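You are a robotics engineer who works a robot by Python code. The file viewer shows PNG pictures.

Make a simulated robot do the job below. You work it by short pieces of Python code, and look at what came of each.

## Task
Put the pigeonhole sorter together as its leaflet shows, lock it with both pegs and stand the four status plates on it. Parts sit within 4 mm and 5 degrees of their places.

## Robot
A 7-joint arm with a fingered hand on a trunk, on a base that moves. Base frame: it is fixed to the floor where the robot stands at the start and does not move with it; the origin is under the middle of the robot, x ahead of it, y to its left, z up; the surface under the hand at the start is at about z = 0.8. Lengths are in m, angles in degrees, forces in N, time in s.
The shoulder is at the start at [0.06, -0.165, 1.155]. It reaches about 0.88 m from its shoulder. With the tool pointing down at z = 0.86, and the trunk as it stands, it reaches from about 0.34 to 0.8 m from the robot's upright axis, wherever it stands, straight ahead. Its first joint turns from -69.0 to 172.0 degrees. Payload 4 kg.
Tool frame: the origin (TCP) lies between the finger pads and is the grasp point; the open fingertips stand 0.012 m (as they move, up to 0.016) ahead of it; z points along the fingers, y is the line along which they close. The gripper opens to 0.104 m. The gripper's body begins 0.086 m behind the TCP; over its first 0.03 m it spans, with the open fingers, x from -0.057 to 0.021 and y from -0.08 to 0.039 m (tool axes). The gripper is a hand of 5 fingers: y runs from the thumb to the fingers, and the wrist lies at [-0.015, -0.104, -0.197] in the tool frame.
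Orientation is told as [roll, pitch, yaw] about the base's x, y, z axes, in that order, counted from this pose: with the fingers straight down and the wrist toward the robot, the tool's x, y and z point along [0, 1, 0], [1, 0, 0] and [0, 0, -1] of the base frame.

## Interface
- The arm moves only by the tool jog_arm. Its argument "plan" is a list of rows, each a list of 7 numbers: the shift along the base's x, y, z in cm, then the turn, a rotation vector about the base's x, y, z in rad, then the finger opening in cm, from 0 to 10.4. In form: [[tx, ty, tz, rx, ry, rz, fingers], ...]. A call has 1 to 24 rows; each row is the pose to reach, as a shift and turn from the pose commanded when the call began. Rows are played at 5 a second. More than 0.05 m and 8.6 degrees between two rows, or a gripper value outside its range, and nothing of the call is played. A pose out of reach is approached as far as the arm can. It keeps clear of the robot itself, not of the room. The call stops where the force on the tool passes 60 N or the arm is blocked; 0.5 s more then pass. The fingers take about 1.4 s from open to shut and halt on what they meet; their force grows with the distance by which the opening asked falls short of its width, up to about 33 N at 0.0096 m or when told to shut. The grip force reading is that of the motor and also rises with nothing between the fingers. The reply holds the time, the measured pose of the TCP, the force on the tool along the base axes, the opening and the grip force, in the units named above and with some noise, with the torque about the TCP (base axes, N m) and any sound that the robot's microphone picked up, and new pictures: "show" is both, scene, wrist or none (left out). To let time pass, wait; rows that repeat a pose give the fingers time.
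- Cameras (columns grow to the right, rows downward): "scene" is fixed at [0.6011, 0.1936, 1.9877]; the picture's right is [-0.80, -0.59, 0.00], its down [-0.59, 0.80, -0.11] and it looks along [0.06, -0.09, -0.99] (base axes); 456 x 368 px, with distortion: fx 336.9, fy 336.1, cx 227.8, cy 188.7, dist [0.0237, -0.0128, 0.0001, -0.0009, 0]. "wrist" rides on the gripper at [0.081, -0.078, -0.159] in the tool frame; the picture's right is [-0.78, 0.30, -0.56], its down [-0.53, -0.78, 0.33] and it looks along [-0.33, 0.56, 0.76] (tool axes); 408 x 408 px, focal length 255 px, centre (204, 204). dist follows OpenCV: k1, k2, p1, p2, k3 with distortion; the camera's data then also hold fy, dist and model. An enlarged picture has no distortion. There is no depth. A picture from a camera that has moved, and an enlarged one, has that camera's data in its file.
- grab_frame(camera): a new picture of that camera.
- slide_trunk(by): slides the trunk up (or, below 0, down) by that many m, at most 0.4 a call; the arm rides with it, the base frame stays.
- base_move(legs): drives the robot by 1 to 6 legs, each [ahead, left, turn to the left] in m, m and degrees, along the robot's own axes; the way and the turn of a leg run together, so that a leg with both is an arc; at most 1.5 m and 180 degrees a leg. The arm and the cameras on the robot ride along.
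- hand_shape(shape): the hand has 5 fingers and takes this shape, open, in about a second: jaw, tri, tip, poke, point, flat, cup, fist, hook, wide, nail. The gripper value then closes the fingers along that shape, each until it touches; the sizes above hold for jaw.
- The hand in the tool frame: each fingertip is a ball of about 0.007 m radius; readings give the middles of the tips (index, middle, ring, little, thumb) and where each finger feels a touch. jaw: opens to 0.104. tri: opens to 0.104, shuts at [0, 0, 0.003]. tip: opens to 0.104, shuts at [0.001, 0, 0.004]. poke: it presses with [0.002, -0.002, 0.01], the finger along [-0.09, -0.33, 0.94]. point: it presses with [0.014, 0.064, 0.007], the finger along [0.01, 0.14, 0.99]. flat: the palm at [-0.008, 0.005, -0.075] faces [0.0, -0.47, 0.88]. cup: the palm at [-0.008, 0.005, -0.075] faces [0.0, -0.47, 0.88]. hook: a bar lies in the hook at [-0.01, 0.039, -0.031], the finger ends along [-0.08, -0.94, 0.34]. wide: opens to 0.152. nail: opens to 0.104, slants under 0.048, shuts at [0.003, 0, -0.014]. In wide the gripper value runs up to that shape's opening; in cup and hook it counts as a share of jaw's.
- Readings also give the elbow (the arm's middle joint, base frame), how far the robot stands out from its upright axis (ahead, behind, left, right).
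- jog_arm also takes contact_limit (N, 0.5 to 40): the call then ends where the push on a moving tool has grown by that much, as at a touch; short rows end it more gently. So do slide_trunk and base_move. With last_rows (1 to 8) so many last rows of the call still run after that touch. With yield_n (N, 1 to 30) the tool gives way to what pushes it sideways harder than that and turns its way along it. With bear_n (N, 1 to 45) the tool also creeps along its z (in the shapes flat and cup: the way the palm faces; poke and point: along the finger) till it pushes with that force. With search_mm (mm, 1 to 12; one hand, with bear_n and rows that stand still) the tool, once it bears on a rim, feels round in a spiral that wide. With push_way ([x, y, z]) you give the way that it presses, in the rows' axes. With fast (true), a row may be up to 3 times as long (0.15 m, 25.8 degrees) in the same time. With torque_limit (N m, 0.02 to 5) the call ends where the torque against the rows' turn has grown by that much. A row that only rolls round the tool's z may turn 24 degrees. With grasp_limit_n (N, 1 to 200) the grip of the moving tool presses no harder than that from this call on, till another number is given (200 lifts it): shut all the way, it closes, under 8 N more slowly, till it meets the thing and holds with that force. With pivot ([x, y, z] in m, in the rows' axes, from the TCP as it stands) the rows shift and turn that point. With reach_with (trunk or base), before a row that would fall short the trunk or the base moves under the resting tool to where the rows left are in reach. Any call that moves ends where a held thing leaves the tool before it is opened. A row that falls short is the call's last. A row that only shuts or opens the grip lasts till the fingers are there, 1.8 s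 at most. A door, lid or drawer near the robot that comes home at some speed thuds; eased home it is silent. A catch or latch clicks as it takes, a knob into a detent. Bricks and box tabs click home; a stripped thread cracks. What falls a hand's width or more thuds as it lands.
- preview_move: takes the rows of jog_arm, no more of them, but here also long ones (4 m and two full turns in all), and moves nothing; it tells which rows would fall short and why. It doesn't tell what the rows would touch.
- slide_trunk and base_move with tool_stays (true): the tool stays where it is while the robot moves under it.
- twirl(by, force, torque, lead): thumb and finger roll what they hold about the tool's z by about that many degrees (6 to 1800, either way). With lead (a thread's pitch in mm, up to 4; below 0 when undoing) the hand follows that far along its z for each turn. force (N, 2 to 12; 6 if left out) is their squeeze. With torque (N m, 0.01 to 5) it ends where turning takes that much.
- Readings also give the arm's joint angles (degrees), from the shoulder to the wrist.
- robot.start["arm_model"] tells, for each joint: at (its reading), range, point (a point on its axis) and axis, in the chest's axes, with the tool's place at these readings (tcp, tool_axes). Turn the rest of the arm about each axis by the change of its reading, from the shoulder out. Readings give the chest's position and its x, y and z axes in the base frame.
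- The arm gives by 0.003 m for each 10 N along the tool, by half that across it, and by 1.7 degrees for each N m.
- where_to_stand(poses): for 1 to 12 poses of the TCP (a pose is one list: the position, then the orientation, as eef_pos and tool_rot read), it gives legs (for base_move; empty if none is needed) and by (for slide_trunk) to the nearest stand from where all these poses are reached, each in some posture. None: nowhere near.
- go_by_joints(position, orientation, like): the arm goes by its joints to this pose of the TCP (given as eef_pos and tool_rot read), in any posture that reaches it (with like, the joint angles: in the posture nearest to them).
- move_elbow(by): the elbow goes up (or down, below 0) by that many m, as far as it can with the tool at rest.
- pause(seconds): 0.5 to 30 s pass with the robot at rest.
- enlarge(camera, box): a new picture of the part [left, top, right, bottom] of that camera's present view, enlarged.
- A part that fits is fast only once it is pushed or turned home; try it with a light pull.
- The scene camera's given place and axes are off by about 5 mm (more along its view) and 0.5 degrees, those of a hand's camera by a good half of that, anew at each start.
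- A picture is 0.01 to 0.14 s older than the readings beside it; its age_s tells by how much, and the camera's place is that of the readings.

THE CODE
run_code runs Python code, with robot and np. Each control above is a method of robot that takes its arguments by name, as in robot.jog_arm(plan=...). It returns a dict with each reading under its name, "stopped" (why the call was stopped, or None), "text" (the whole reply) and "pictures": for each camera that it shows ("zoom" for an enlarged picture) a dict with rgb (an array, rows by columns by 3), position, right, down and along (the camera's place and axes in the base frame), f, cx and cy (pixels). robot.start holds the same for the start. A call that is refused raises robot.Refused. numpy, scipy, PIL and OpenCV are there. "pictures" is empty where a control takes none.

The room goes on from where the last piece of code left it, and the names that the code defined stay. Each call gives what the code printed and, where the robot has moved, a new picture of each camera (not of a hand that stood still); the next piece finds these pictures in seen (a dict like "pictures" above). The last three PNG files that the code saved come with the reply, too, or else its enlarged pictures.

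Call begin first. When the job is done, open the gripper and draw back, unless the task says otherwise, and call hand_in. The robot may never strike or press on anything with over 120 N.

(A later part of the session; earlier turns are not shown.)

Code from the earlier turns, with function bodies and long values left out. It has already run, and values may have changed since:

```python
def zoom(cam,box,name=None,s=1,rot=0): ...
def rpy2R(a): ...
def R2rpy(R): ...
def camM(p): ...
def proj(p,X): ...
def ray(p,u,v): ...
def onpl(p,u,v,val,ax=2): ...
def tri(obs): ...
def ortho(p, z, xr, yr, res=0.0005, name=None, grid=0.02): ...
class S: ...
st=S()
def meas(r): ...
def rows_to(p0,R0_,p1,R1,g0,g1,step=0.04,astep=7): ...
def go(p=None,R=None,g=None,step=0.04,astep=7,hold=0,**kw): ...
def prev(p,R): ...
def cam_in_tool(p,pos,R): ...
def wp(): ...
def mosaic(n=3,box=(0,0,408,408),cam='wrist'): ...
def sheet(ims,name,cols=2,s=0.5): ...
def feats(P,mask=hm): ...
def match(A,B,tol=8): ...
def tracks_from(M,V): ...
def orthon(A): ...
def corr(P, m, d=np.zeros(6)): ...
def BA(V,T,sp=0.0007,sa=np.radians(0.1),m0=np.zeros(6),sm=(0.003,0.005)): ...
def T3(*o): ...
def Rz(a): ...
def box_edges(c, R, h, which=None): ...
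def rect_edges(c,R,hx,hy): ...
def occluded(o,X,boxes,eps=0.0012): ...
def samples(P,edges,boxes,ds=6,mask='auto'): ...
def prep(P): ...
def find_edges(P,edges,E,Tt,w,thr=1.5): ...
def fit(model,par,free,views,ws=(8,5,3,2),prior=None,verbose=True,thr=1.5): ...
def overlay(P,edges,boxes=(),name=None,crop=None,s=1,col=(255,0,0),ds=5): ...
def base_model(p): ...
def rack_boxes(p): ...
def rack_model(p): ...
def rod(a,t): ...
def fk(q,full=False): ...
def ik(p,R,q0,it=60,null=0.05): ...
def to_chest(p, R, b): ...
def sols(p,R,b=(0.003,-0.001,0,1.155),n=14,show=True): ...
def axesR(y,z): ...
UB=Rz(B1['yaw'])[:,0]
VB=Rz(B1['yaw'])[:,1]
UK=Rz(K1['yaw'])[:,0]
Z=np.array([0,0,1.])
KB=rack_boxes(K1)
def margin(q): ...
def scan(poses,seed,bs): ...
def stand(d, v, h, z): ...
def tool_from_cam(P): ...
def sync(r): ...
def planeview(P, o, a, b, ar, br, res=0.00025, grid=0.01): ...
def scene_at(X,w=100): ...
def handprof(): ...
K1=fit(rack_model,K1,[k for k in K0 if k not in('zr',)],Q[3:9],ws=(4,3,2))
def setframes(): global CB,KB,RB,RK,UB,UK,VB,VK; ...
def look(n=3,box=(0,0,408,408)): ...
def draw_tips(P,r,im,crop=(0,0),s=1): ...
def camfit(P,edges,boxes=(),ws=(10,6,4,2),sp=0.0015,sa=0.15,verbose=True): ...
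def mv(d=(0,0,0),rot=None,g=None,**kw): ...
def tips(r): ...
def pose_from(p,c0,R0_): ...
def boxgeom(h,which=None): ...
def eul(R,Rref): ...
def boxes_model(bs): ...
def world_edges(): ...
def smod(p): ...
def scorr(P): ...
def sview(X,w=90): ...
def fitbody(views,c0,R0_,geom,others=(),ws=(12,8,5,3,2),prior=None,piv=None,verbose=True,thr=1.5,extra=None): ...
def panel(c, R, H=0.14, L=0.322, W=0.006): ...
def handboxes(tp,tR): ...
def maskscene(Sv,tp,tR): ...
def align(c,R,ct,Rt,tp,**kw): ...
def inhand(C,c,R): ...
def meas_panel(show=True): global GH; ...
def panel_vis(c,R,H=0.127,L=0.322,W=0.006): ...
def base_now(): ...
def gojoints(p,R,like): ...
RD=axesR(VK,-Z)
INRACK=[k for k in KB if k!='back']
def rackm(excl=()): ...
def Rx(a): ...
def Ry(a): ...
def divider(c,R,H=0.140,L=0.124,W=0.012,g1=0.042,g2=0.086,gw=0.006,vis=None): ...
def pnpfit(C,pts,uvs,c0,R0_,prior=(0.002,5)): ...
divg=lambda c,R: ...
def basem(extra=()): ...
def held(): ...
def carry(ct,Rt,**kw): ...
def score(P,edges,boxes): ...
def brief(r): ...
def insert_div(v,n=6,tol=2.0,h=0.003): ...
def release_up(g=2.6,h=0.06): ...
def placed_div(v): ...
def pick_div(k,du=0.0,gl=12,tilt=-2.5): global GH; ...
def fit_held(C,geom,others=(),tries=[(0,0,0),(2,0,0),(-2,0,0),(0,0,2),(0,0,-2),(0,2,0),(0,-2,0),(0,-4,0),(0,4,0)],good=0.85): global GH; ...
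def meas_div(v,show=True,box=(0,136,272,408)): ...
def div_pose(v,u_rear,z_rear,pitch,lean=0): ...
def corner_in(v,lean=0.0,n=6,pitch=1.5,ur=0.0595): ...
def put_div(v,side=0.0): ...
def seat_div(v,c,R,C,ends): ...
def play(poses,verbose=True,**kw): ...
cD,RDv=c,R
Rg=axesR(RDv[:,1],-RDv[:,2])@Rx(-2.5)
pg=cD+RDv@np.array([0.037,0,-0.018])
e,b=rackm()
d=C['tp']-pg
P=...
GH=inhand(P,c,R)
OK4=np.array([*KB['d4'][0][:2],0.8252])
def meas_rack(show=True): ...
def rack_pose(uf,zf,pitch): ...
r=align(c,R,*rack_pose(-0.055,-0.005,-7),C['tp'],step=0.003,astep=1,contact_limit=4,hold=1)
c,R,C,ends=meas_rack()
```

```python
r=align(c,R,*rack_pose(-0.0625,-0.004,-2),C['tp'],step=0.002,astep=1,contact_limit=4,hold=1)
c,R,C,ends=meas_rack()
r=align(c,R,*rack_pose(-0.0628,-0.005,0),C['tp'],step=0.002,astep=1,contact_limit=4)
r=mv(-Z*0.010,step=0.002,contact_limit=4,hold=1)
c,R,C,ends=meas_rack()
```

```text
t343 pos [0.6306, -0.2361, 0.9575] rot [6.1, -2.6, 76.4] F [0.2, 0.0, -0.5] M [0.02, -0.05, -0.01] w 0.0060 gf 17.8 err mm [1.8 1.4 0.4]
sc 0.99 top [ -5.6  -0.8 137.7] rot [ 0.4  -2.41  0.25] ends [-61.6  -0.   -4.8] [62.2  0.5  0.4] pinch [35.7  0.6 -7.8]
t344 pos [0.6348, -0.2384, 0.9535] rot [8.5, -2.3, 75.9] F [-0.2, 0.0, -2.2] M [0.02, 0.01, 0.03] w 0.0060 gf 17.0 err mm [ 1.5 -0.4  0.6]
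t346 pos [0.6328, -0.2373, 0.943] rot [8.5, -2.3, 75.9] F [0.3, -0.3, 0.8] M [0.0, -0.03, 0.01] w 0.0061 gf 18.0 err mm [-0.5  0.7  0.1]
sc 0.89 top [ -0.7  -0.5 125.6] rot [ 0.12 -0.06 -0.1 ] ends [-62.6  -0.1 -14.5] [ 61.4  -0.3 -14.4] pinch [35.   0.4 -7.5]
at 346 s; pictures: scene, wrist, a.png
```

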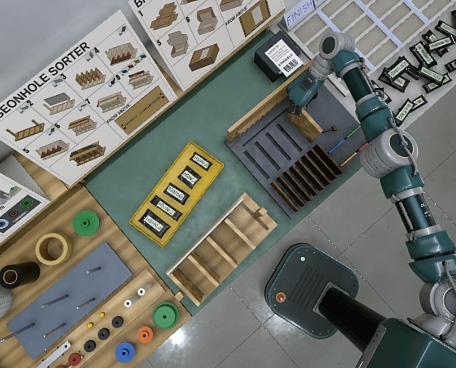

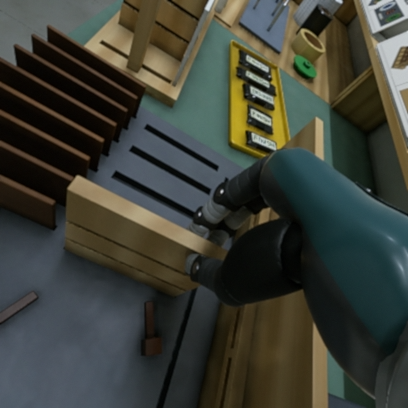

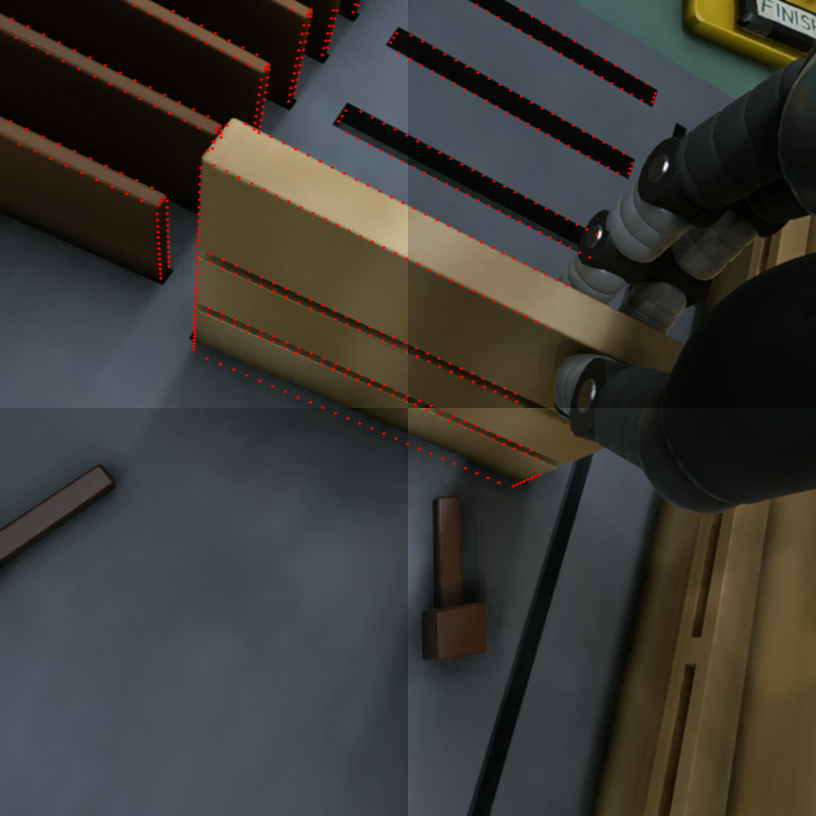

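```python
release_up(2.6,0.08)
go([0.56,-0.10,1.12],RD)
r=robot.base_move(legs=[[0.0,-0.12,0]]); sync(r)
pd=np.array([*KB['d4'][0][:2],K1['dz']]); pg=pd+UK*0.028-Z*0.018
Rg=RK@Ry(6)@RK.T@RD@Rx(-2.5)
go([pg[0],pg[1],1.08],Rg); r=go(pg+Z*0.04,hold=2,step=0.02); print(r['joint angles'])
P=look(3,(0,136,272,408)); e,b=boxes_model([KB[k] for k in INRACK+['d4']]); C=camfit(P,e,b); d=C['tp']-pg; print(d@RK)
go(st.p-d+Z*0.032,hold=1)
r=mv(-Z*0.032,step=0.005,contact_limit=2.5,hold=1)
if not r['stopped']:
    mv(g=1.7,hold=1,verbose=False); r=mv(g=0,hold=5,grasp_limit_n=22); print(r['fingertips'])
    GH=(Rg.T@(pd-pg),Rg.T@RK)
    c,R,C,ends=meas_rack()
    r=mv(Z*0.020,step=0.003,hold=1,contact_limit=10); print(r['fingertips'])
    c,R,C,ends=meas_rack()
```

```text
t353 pos [0.56, -0.0987, 1.1199] rot [-0.2, 0.0, 76.7] F [0.6, 0.5, -0.7] M [0.0, 0.0, 0.0] w 0.0247 gf 0.2 err mm [ 0.   1.3 -0.1]
t355 pos [0.5688, -0.2196, 1.1208] rot [-0.3, -0.1, 76.6] F [-0.3, 0.2, 0.8] M [0.01, 0.03, -0.02] w 0.0247 gf 0.0 [0.0724, 0.0913, 4.9] [64.5, 78.0, -49.7, 93.0, 116.4, -84.9, -56.3] [0.0744, 0.0825, 1.2616]
t357 pos [0.6286, -0.2335, 1.079] rot [6.1, -2.3, 76.4] F [-0.1, -0.5, 0.5] M [0.03, 0.01, -0.02] w 0.0247 gf 0.0 err mm [ 1.2 -0.1 -1. ]
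t359 pos [0.6284, -0.2338, 0.9721] rot [6.1, -2.3, 76.4] F [0.42, -0.08, -0.16] M [0.0, 0.02, -0.03] w 0.0247 gf 0.1 err mm [ 1.  -0.4 -3.1]
[55.0, 63.5, -53.2, 68.5, 113.6, -82.0, -72.7]
n 603 med 0.30 x=-0.0003(0.0003) y=-0.0017(0.0003) z=-0.0003(0.0003) a=-0.0143(0.0566) b=-0.1344(0.0686) c=-0.0496(0.0499)
[-0.      0.0025  0.0384]
t359 pos [0.6282, -0.2346, 0.9666] rot [6.1, -2.3, 76.4] F [-0.4, 0.6, 0.5] M [-0.01, -0.04, 0.02] w 0.0247 gf 0.0 err mm [ 1.3  1.2 -2.2]
t361 pos [0.6275, -0.2362, 0.9345] rot [6.2, -2.2, 76.3] F [0.2, 0.3, 0.2] M [-0.01, 0.01, 0.05] w 0.0247 gf 0.0 err mm [ 0.6 -0.4 -2.3]
t364 pos [0.6272, -0.2355, 0.936] rot [6.1, -2.4, 76.4] F [0.07, -0.02, 0.19] M [0.03, 0.02, -0.11] w 0.0113 gf 22.3 err mm [ 0.3  0.3 -0.8]
[[0.0089, 0.0106, 0.0031], [-0.0088, 0.0108, 0.0019], [-0.0259, -0.0035, -0.0653], [-0.0369, -0.006, -0.0701], [-0.0001, -0.0094, 0.0019]]
sc 0.84 top [ -0.4  -0.1 126.7] rot [0.03 0.09 0.34] ends [-62.6  -0.4 -13.2] [ 61.4   0.4 -13.4] pinch [ 28.3  -0.3 -17.1]
t366 pos [0.6288, -0.2352, 0.9564] rot [6.1, -2.4, 76.5] F [0.0, 0.3, -0.9] M [0.0, -0.03, -0.04] w 0.0112 gf 22.1 err mm [ 1.9  0.6 -0.4]
[[0.0066, 0.0115, 0.003], [-0.009, 0.0115, 0.0027], [-0.0259, -0.0035, -0.0653], [-0.0369, -0.006, -0.0701], [-0.0005, -0.01, 0.0008]]
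sc 0.99 top [ -0.1   1.9 144.3] rot [-0.95 -4.05 -0.17] ends [-52.1  -0.3   0.2] [71.6 -0.6  9. ] pinch [ 27.6  -0.9 -16.7]
at 366 s; pictures: scene, wrist, a.png
```

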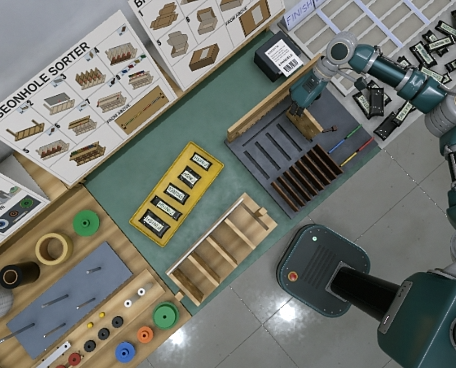

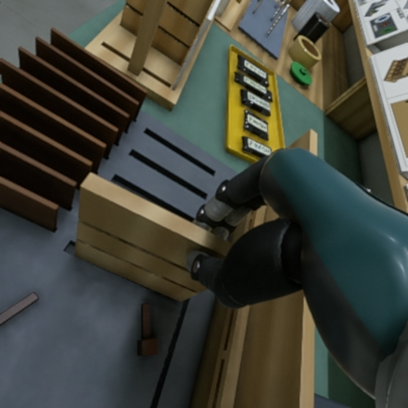

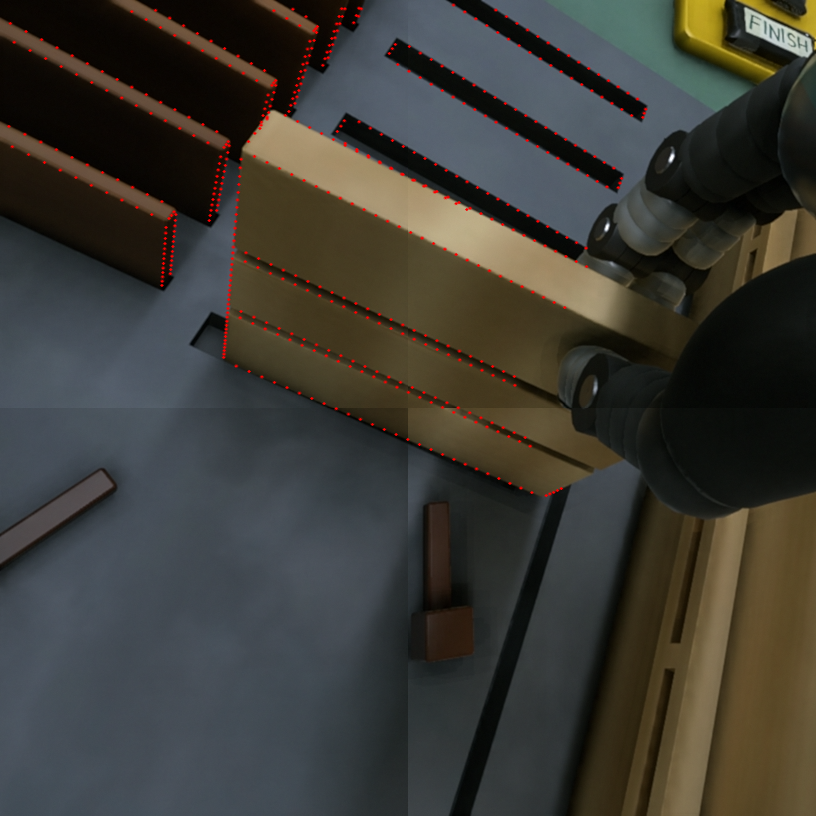

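```python
r=mv(Z*0.006,step=0.003,hold=8); c,R,C,ends=meas_rack()
r=mv(hold=10); c,R,C,ends=meas_rack()
r=mv(hold=10); c,R,C,ends=meas_rack()
```

```text
t368 pos [0.6278, -0.236, 0.9621] rot [6.1, -2.4, 76.5] F [-0.01, 0.18, -1.52] M [-0.01, -0.04, 0.01] w 0.0112 gf 21.8 err mm [ 0.9 -0.2 -0.7]
sc 0.99 top [ -0.5   1.5 149.8] rot [-1.5  -4.01  0.46] ends [-52.6  -2.7   5.8] [71.1 -1.6 14.5] pinch [ 27.7  -1.  -16.5]
t370 pos [0.6278, -0.236, 0.9621] rot [6.1, -2.4, 76.5] F [0.05, -0.08, -1.27] M [0.01, -0.04, 0.02] w 0.0102 gf 22.3 err mm [ 0.9 -0.2 -0.7]
sc 0.99 top [ -0.7  -0.3 150.5] rot [-2.19 -1.9   4.75] ends [-57.6 -10.6   8.7] [65.9 -0.3 12.6] pinch [ 28.3  -1.4 -16.1]
t373 pos [0.6278, -0.236, 0.9621] rot [6.1, -2.4, 76.5] F [0.13, 0.16, -1.34] M [0.02, -0.01, 0.0] w 0.0102 gf 21.5 err mm [ 0.9 -0.2 -0.7]
sc 0.99 top [ -0.9   0.3 150.4] rot [-2.18 -1.62  3.51] ends [-58.6  -8.7   8.9] [65.1 -1.  12.3] pinch [ 28.5  -1.4 -15.9]
at 373 s; pictures: scene, wrist, a.png
```

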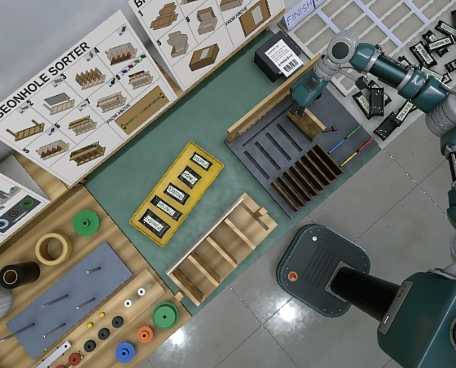

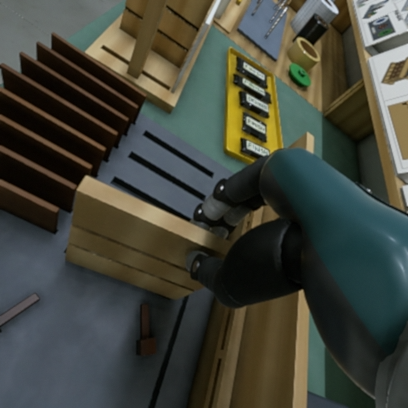

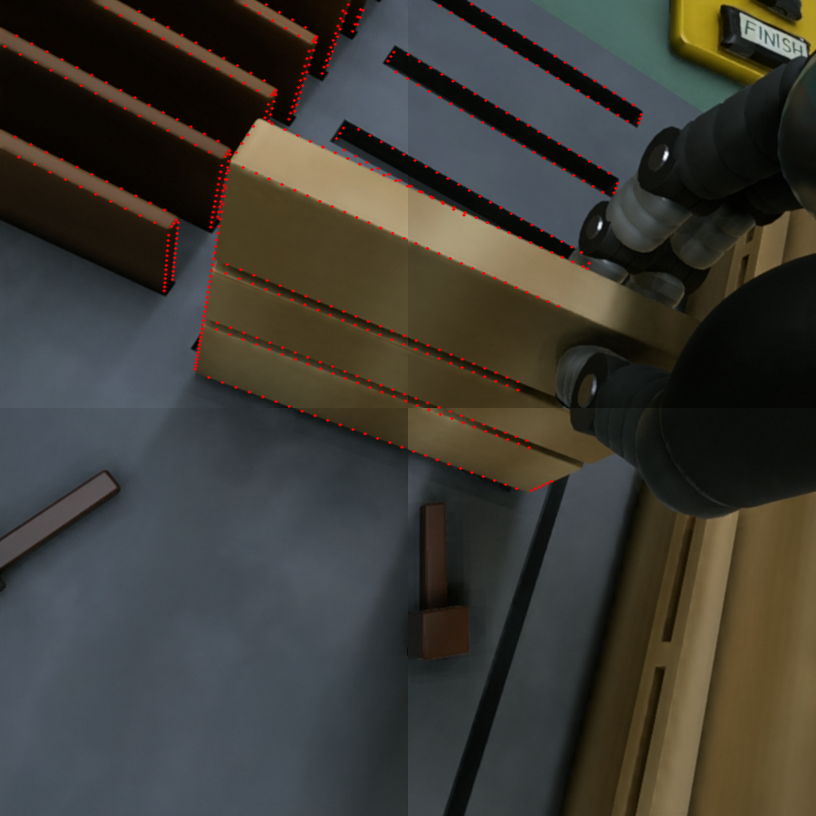

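```python
r=mv(g=0.6,hold=5,grasp_limit_n=200); print(r['fingertips']); c,R,C,ends=meas_rack()
for i in range(3):
    r=mv(Z*0.002*(-1)**i,hold=8); c,R,C,ends=meas_rack()
```

```text
t374 pos [0.6278, -0.236, 0.9621] rot [6.1, -2.4, 76.5] F [0.16, 0.15, -1.27] M [-0.03, -0.01, 0.02] w 0.0108 gf 16.7 err mm [ 0.9 -0.2 -0.7]
[[0.0093, 0.011, 0.0035], [-0.0082, 0.0116, 0.004], [-0.0259, -0.0035, -0.0653], [-0.0369, -0.006, -0.0701], [0.0019, -0.0098, 0.0025]]
sc 0.99 top [ -1.6   0.8 150.2] rot [-2.53 -2.39  2.65] ends [-57.5  -8.1   7.9] [66.2 -2.3 13. ] pinch [ 29.2  -1.3 -16.1]
t376 pos [0.6273, -0.235, 0.962] rot [6.1, -2.4, 76.5] F [-0.14, -0.14, -1.41] M [-0.02, -0.03, 0.0] w 0.0108 gf 16.9 err mm [ 0.4  0.8 -2.8]
sc 0.99 top [ -1.6   1.3 152. ] rot [-2.72 -3.11  1.26] ends [-55.8  -6.7   9. ] [68.  -3.9 15.7] pinch [ 28.4  -1.2 -16.1]
t378 pos [0.6269, -0.2362, 0.9625] rot [6.1, -2.4, 76.5] F [0.11, 0.08, -1.63] M [-0.02, -0.01, -0.03] w 0.0109 gf 17.5 err mm [ 0.  -0.4 -0.3]
sc 0.99 top [ -1.6  -0.7 150.4] rot [-2.72 -3.12  3.61] ends [-55.6 -11.    7.4] [68.  -3.1 14. ] pinch [ 28.1  -1.4 -15.8]
t380 pos [0.627, -0.2371, 0.9633] rot [6.1, -2.4, 76.5] F [-0.17, 0.22, -1.29] M [-0.01, -0.04, 0.02] w 0.0109 gf 17.0 err mm [ 0.1 -1.3 -1.5]
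sc 0.98 top [ -1.2   0.  151.8] rot [-2.72 -3.06  3.71] ends [-55.3 -10.5   8.9] [68.3 -2.3 15.3] pinch [ 28.   -1.5 -15.8]
at 380 s; pictures: scene, wrist, a.png
```

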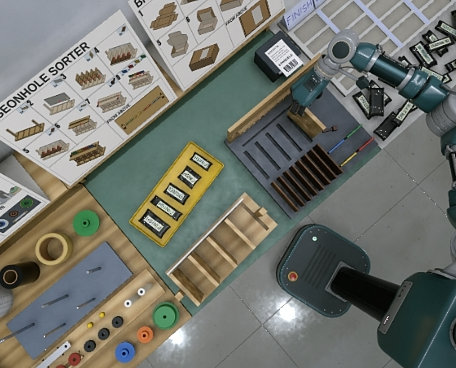

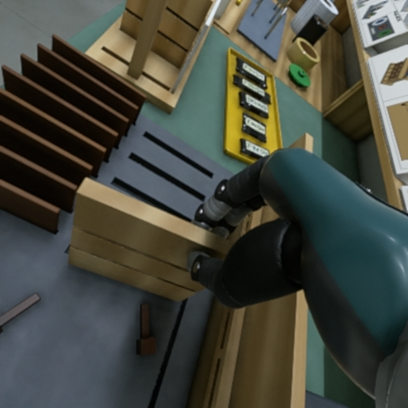

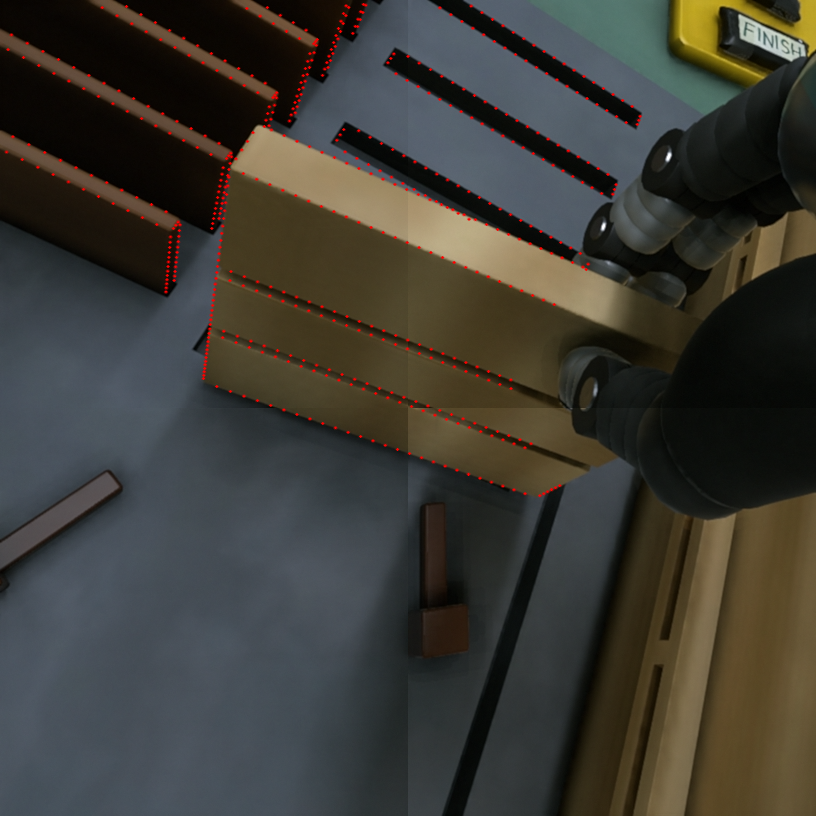

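```python
r=mv(Z*0.05,step=0.008); r=mv(Z*0.15,step=0.015,hold=1)
P=look(3,(0,136,272,408)); c,R=fit_held(P,divg); print('pinch',(P['tp']-c)@R,eul(R,RK))
v=-0.1554
ct,Rt=div_pose(v+0.014,0.054,0.19,1.0); r=carry(ct,Rt,step=0.02,hold=1); print(r['joint angles'])
c,R,C,ends=meas_div(v)
ct,Rt=div_pose(v+0.014,0.054,0.06,1.0); r=align(c,R,ct,Rt,C['tp'],step=0.015,hold=1,contact_limit=4); print(r['joint angles'])
c,R,C,ends=meas_div(v)
```

```text
t382 pos [0.6275, -0.2365, 1.0134] rot [6.0, -2.4, 76.5] F [-0.5, -0.5, -1.0] M [-0.01, -0.03, 0.01] w 0.0108 gf 17.0 err mm [ 0.6 -0.7 -1.4]
t384 pos [0.6275, -0.237, 1.1659] rot [6.1, -2.4, 76.5] F [0.9, -0.5, -2.0] M [-0.02, -0.07, 0.0] w 0.0109 gf 17.2 err mm [ 0.6 -1.2  1.1]
sc 0.92 pinch [ 0.0284 -0.0011 -0.0162] [-1.96 -3.61  3.19]
t389 pos [0.5694, 0.1262, 1.1418] rot [10.9, -4.2, 77.4] F [0.0, 0.4, -1.8] M [0.02, -0.01, -0.01] w 0.0109 gf 17.5 err mm [-0.   0.8 -0.2]
[75.1, 38.8, -58.8, 100.0, 101.2, -75.5, -11.5]
sc 0.99 top [ -5.3  16.3 327.7] rot [ 0.02 -0.1   0.09] ends [-67.   16.2 187.6] [ 57.   16.4 187.8] tcp [ 22.9  15.1 311.8]
t394 pos [0.5684, 0.1252, 1.0118] rot [11.5, -3.8, 77.5] F [0.3, -0.3, -1.1] M [-0.02, -0.01, 0.0] w 0.0108 gf 17.3 err mm [-0.1  2.  -3. ]
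[62.6, 40.2, -63.7, 99.6, 94.6, -65.5, -19.4]
sc 0.99 top [ -6.9  15.1 200. ] rot [-0.46  0.66 -0.62] ends [-70.5  14.6  60.8] [53.5 13.3 59.3] tcp [ 21.1  13.4 183.8]
at 394 s; pictures: scene, wrist, a.png
```

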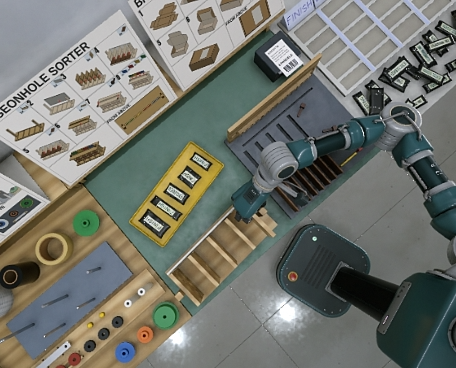

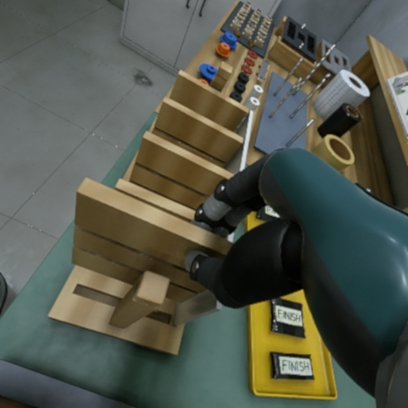

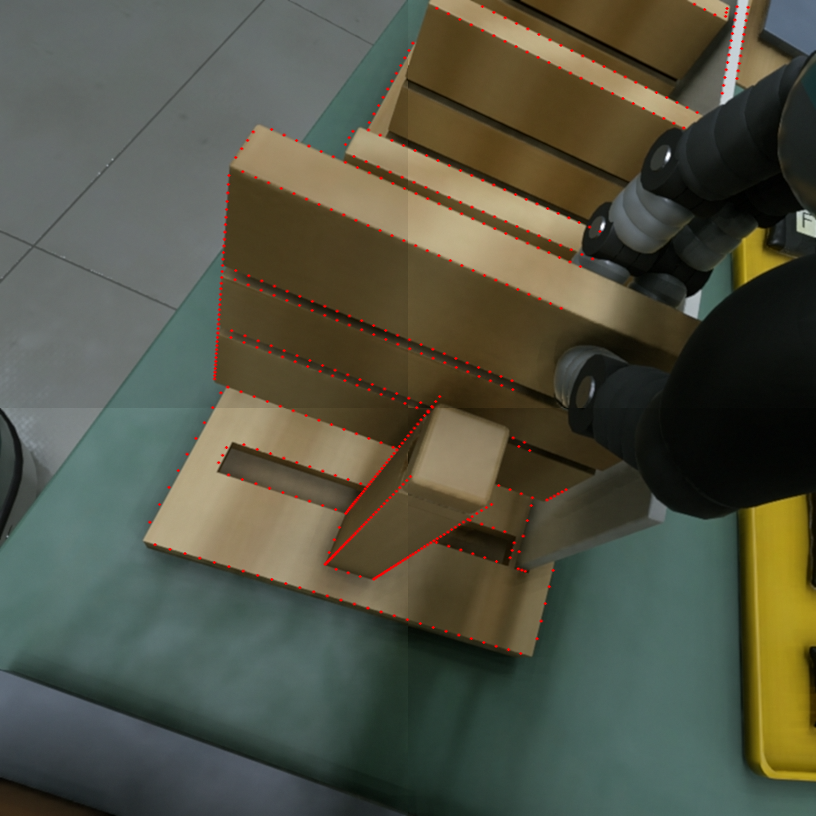

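```python
ct,Rt=div_pose(v+0.008,0.0595,0.05,1.5); r=align(c,R,ct,Rt,C['tp'],step=0.008,contact_limit=3)
r=mv(-Z*0.028,step=0.007,contact_limit=3,hold=1)
c,R,C,ends=meas_div(v)
ct,Rt=div_pose(v+0.003,0.0595,0.005,1.5,-0.5); r=align(c,R,ct,Rt,C['tp'],step=0.005,hold=1,contact_limit=3)
out=corner_in(v,lean=-0.5,n=8)
if out: print(seat_div(v,*out))
```

```text
t395 pos [0.5753, 0.1159, 1.0043] rot [12.6, -4.2, 77.9] F [0.2, 0.2, -2.0] M [-0.03, -0.04, -0.02] w 0.0109 gf 17.2 err mm [-0.   0.5 -1.6]
t397 pos [0.576, 0.1157, 0.9766] rot [12.5, -4.2, 78.0] F [-0.5, 0.4, -1.0] M [-0.01, -0.03, -0.03] w 0.0109 gf 17.2 err mm [ 0.7  0.3 -1.3]
sc 0.97 top [  2.1   7.2 165.4] rot [0.02 1.38 1.04] ends [-63.2   6.1  26.9] [60.7  8.3 24. ] tcp [ 29.7   6.5 148.7]
t398 pos [0.5738, 0.1128, 0.9576] rot [13.0, -3.9, 76.9] F [0.7, 0.2, -1.3] M [0.0, -0.02, 0.0] w 0.0109 gf 17.4 err mm [ 0.   0.8 -1.5]
sc 0.97 top [  1.3   4.8 146.6] rot [-0.32  1.8   0.06] ends [-65.    4.    8.6] [58.9  4.1  4.7] tcp [ 28.8   3.4 130.1]
sc 0.99 top [  1.3   1.2 143.7] rot [-0.17  1.5  -1.01] ends [-64.3   1.9   5.4] [59.6 -0.3  2.1] tcp [ 29.6  -1.  127.3]
sc 0.98 top [  0.8   1.  144. ] rot [-0.15  0.34 -0.15] ends [-62.    0.8   4.4] [62.   0.4  3.6] tcp [ 29.5  -0.5 128.4]
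sc 0.97 top [  0.9   1.3 143.8] rot [-0.25  1.29 -0.51] ends [-64.3   1.3   5.2] [59.7  0.2  2.4] tcp [ 29.3  -0.5 127.7]
sc 0.95 top [  0.7   1.  139.2] rot [-0.19  2.71 -0.38] ends [-67.8   1.    2.3] [56.   0.2 -3.6] tcp [ 28.8  -0.9 122.2]
sc 0.93 top [  2.9   1.6 137.3] rot [-0.23  0.26 -3.03] ends [-59.7   4.3  -2.4] [64.1 -2.3 -2.9] tcp [ 32.   -1.5 121.4]
resync t407 pos [0.5762, 0.1091, 0.9479] rot [12.2, -3.5, 81.5] F [0.8, 2.5, -0.9] M [-0.01, 0.0, -0.04] w 0.0109 gf 17.4 STOP:stopped in row 3: the force on the tool changed by as much as was asked; the commanded pos ep 0.0108 ea 0.2
sc 0.96 top [  3.7   1.5 136.5] rot [-0.25 -0.14 -1.57] ends [-57.9   2.6  -3.7] [66.  -0.8 -3.4] tcp [ 32.3  -0.9 120.9]
resync t409 pos [0.5748, 0.1089, 0.9479] rot [12.3, -3.6, 82.2] F [1.2, 4.2, -0.9] M [0.03, -0.01, -0.15] w 0.0109 gf 17.9 STOP:stopped in row 4: the force on the tool changed by as much as was asked; the commanded pos ep 0.0020 ea 0.9
sc 0.97 top [  1.5   1.2 135.6] rot [-0.16 -1.   -0.23] ends [-58.    1.   -5.5] [66.   0.6 -3.3] tcp [ 30.6  -0.9 120.3]
resync t410 pos [0.575, 0.1088, 0.9478] rot [13.5, -3.8, 82.7] F [0.6, 4.0, 0.2] M [0.02, -0.03, -0.11] w 0.0109 gf 17.1 STOP:stopped in row 3: the force on the tool changed by as much as was asked; the commanded pos ep 0.0024 ea 0.6
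sc 0.96 top [  1.4   1.3 135.5] rot [-0.21 -1.07 -0.25] ends [-57.9   1.   -5.6] [66.   0.5 -3.3] tcp [ 30.7  -0.8 120.3]
resync t412 pos [0.5753, 0.1085, 0.9474] rot [14.5, -4.0, 82.8] F [-0.4, 3.8, 0.5] M [0.01, -0.04, -0.11] w 0.0109 gf 17.3 STOP:stopped in row 3: the force on the tool changed by as much as was asked; the commanded pos ep 0.0140 ea 0.9
sc 0.96 top [  1.4   1.3 135.4] rot [-0.17 -1.16 -0.35] ends [-57.8   1.2  -5.8] [66.2  0.5 -3.3] tcp [ 30.9  -1.2 119.9]
resync t414 pos [0.5765, 0.108, 0.9477] rot [15.6, -4.4, 82.6] F [0.6, 4.6, -0.3] M [-0.07, -0.07, -0.14] w 0.0109 gf 18.0 STOP:stopped in row 4: the force on the tool changed by as much as was asked; the commanded pos ep 0.0031 ea 1.5
sc 0.96 top [  1.2   1.4 135.2] rot [-0.2  -1.18 -0.26] ends [-57.9   1.2  -6.1] [66.   0.7 -3.5] tcp [ 31.   -1.1 119.7]
resync t416 pos [0.5761, 0.1075, 0.9475] rot [17.5, -4.7, 83.1] F [-0.3, 5.4, 0.4] M [-0.02, 0.0, -0.07] w 0.0116 gf 16.9 STOP:stopped in row 4: the force on the tool changed by as much as was asked; the commanded pos ep 0.0142 ea 0.9
sc 0.94 top [  1.2   1.2 135.3] rot [-0.06 -1.19 -0.72] ends [-57.8   1.8  -5.9] [66.1  0.2 -3.3] tcp [ 30.7  -2.  119.6]
False
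at 416 s; pictures: scene, wrist, a.png
```

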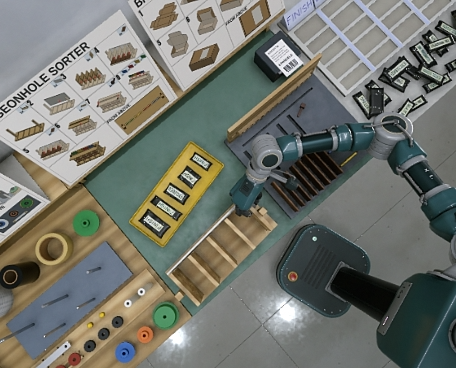

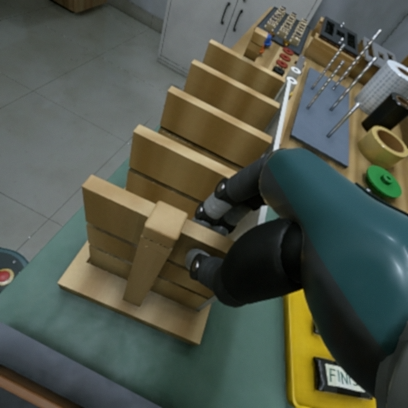

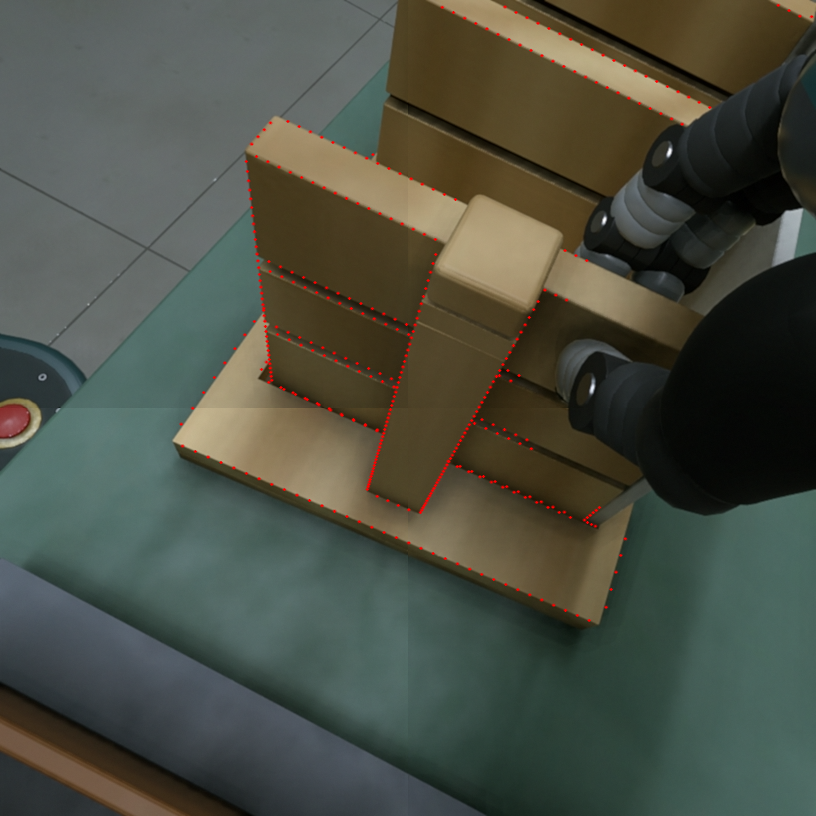

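```python
r=mv(Z*0.002+VB*0.002,rot=[0,0,-1.5],step=0.001,hold=1)
c,R,C,ends=meas_div(v)
ct,Rt=div_pose(v+0.0005,0.0615,-0.0025,-0.5); r=align(c,R,ct,Rt,C['tp'],step=0.001,astep=0.5,hold=1,contact_limit=5)
c,R,C,ends=meas_div(v)
```

```text
t417 pos [0.5765, 0.1075, 0.9481] rot [17.2, -4.4, 81.9] F [-1.3, 3.4, -2.2] M [-0.01, -0.01, -0.07] w 0.0111 gf 18.2 err mm [ 0.1 -2.  -1.4]
sc 0.97 top [  1.5   1.3 135.6] rot [-0.17 -1.14 -0.64] ends [-57.7   1.5  -5.4] [66.2  0.1 -2.9] tcp [ 30.6  -1.6 119.9]
t418 pos [0.5746, 0.1087, 0.9489] rot [17.8, -4.5, 82.1] F [2.6, 4.6, -2.1] M [-0.02, -0.01, -0.1] w 0.0105 gf 16.2 err mm [ 1.6 -0.9 -1.6]
sc 0.98 top [  0.    1.3 136.4] rot [-0.27 -0.24 -0.27] ends [-61.4   0.9  -3.4] [62.4  0.1 -2.8] tcp [ 28.6  -1.2 120.7]
at 419 s; pictures: scene, wrist, a.png
```

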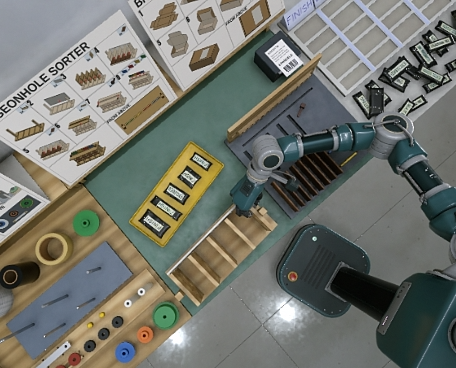

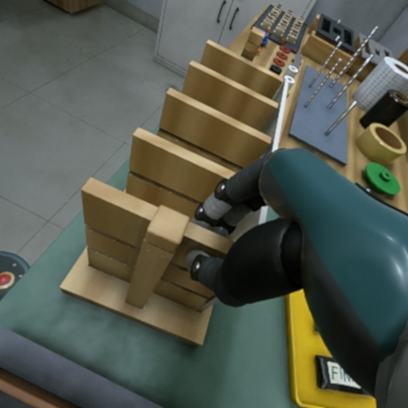

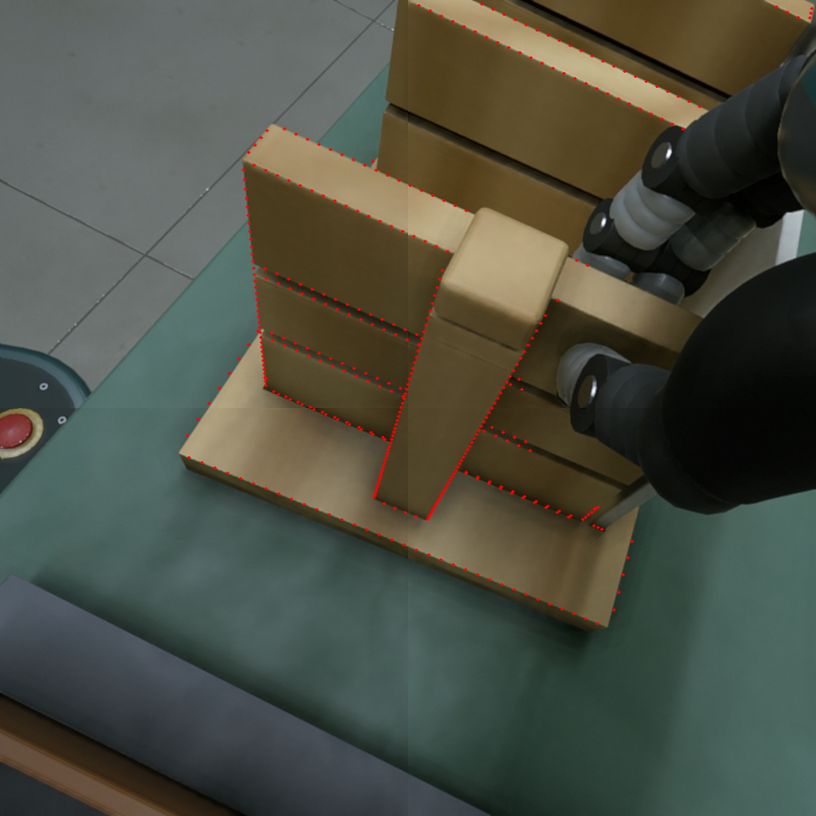

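```python
r=mv(VB*0.002,hold=2)
r=mv(-Z*0.013,step=0.0015,hold=1,contact_limit=6)
c,R,C,ends=meas_div(v)
```

```text
t419 pos [0.5731, 0.1084, 0.9491] rot [17.8, -4.5, 82.2] F [1.79, 2.73, -1.4] M [-0.05, -0.05, -0.12] w 0.0110 gf 15.4 err mm [-0.2 -3.1 -1.4]
resync t422 pos [0.5739, 0.1084, 0.9407] rot [18.0, -4.5, 82.3] F [-1.1, 1.9, 0.7] M [0.03, 0.04, -0.06] w 0.0108 gf 16.9 STOP:stopped in row 10: the force on the tool changed by as much as was asked; the commanded po ep 0.0045 ea 1.0
sc 0.92 top [  2.    1.3 130.5] rot [-0.19  5.68  0.17] ends [-73.5   0.3  -1.2] [ 49.4   0.1 -13.1] tcp [ 28.4  -0.2 111.9]
at 422 s; pictures: scene, wrist, a.png
```

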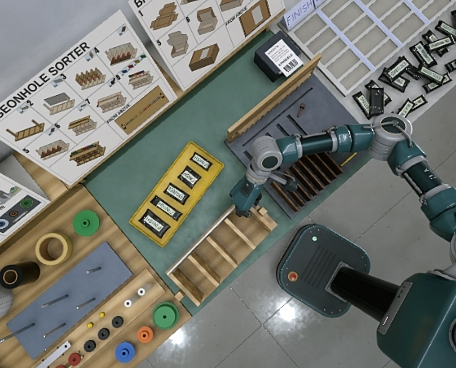

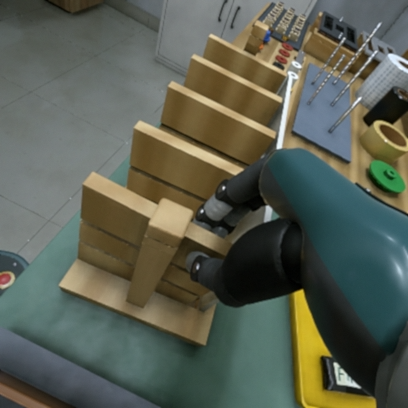

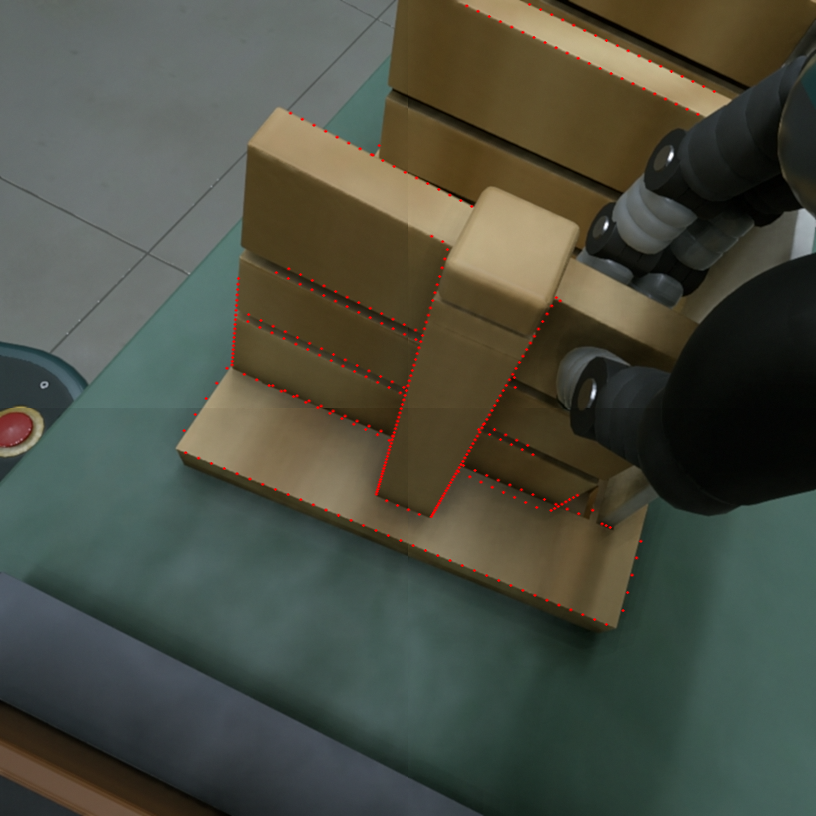

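```python
ct,Rt=div_pose(v+0.0008,0.0625,-0.0045,1.8); r=align(c,R,ct,Rt,C['tp'],step=0.001,astep=0.4,hold=1,contact_limit=5)
c,R,C,ends=meas_div(v)
zoom('wrist',[60,235,110,285],'b.png',2);zoom('wrist',[170,280,220,330],'c.png',2);
```

```text
t424 pos [0.5759, 0.1086, 0.9467] rot [14.2, -4.6, 82.0] F [-0.3, 2.7, -2.7] M [-0.04, -0.01, -0.05] w 0.0100 gf 13.8 err mm [-1.9  1.4 -3. ]
sc 0.93 top [  4.2  -0.2 134.7] rot [0.46 0.96 0.87] ends [-60.4  -1.    0.1] [62.2 -0.7 -1.1] tcp [ 31.8  -0.8 119.1]
at 424 s; pictures: scene, wrist, a.png, b.png, c.png
```

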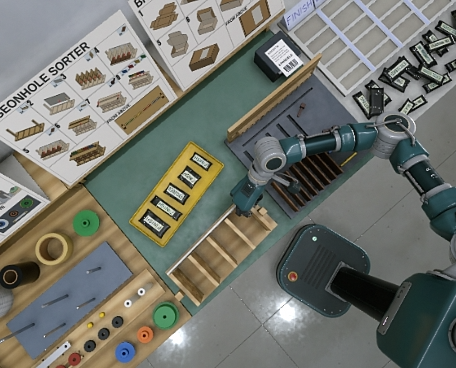

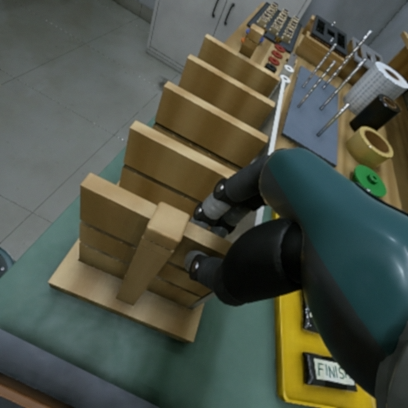

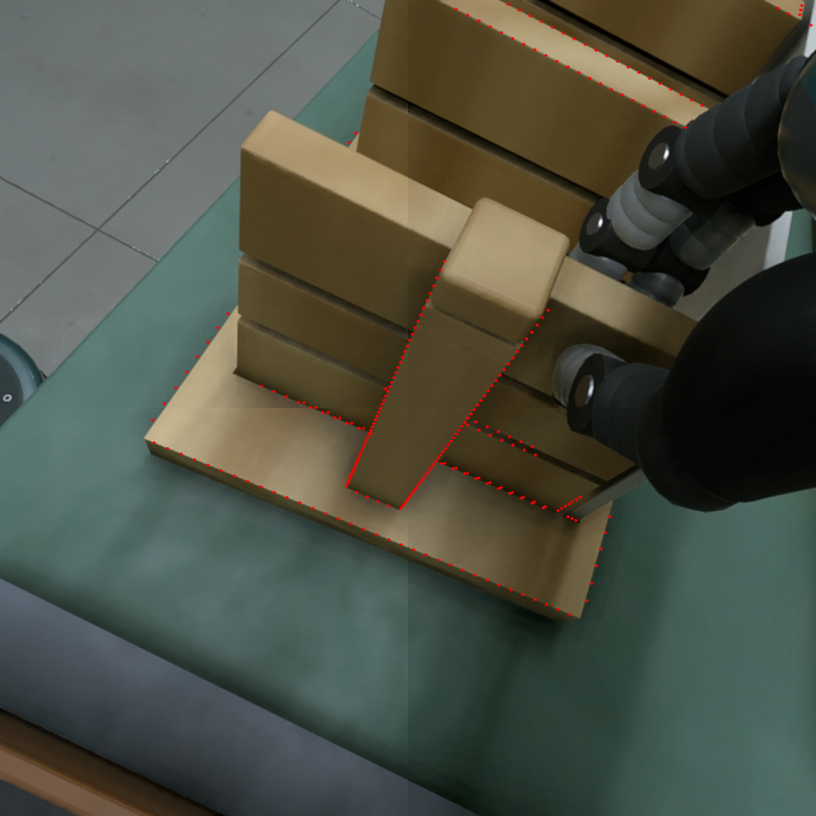

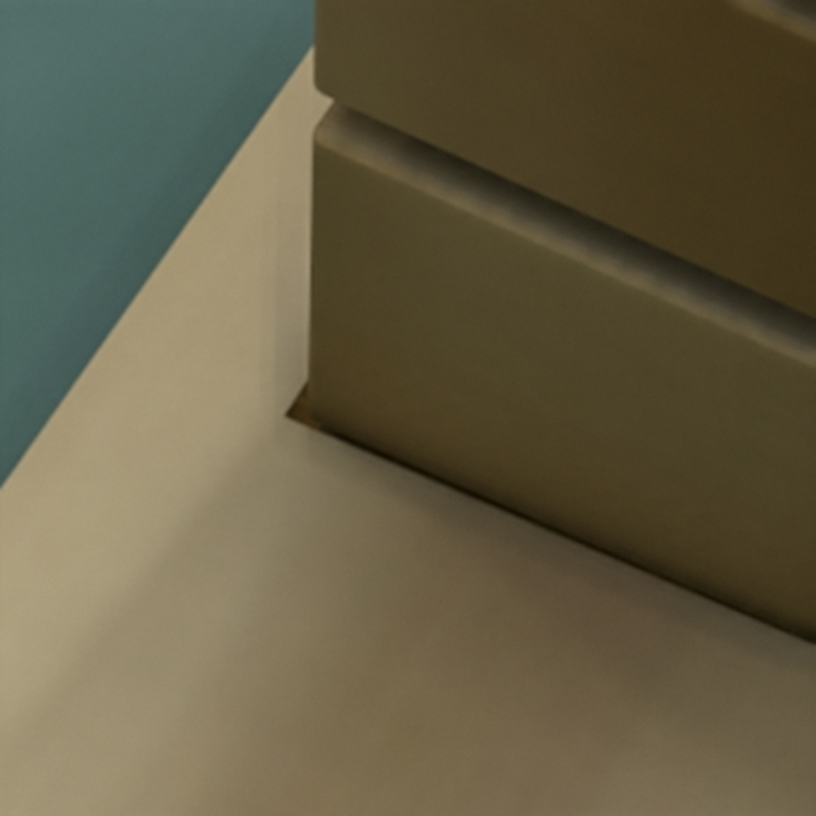

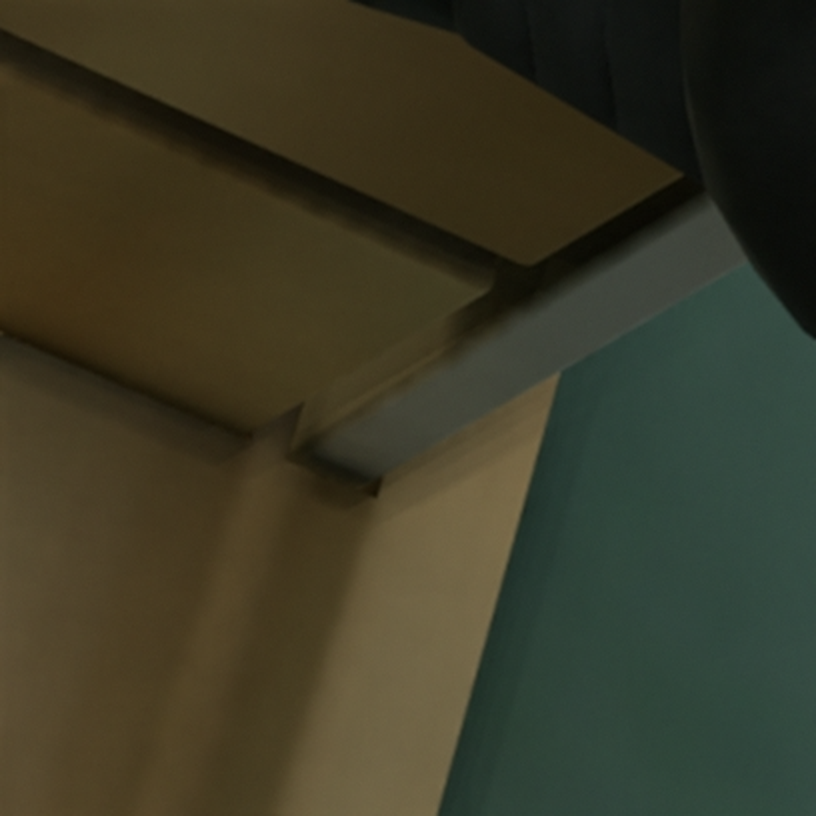

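```python
def inhand(C,c,R): return C['tR'].T@(c-C['tp']),orthon(C['tR'].T@R)
def align(c,R,ct,Rt,tp,**kw):
    dR=orthon(Rt@R.T); tp2=ct+dR@(tp-c)
    return go(st.p+(tp2-tp),orthon(dR@st.R),**kw)
GH=(GH[0],orthon(GH[1])); st.R=orthon(st.R)
c,R,C,ends=meas_div(v)
r=mv(-Z*0.004+VB*0.0005,step=0.001,contact_limit=5)
r=mv(-Z*0.011-UB*0.002,step=0.0015,hold=1,contact_limit=6)
c,R,C,ends=meas_div(v)
```

```text
sc 0.95 top [  3.1   0.9 135.2] rot [ 0.04  0.95 -0.26] ends [-61.2   1.3  -3.8] [62.8  0.7 -5.8] tcp [ 31.8  -0.8 119.1]
t426 pos [0.5778, 0.1083, 0.9466] rot [14.2, -4.7, 81.9] F [-0.1, 2.9, -1.1] M [-0.02, 0.0, -0.12] w 0.0109 gf 17.0 err mm [-0.1  0.6  0.9]
t428 pos [0.5751, 0.1097, 0.9354] rot [14.2, -4.7, 81.9] F [-1.1, 2.3, 5.8] M [-0.04, -0.03, -0.11] w 0.0106 gf 16.0 err mm [-0.8  1.7  0.7]
sc 0.86 top [  0.4   1.6 124.1] rot [-0.15 -0.08 -0.06] ends [-61.4   1.3 -15.9] [ 62.6   1.1 -15.8] tcp [ 30.   -0.  108.4]
at 428 s; pictures: scene, wrist, a.png
```

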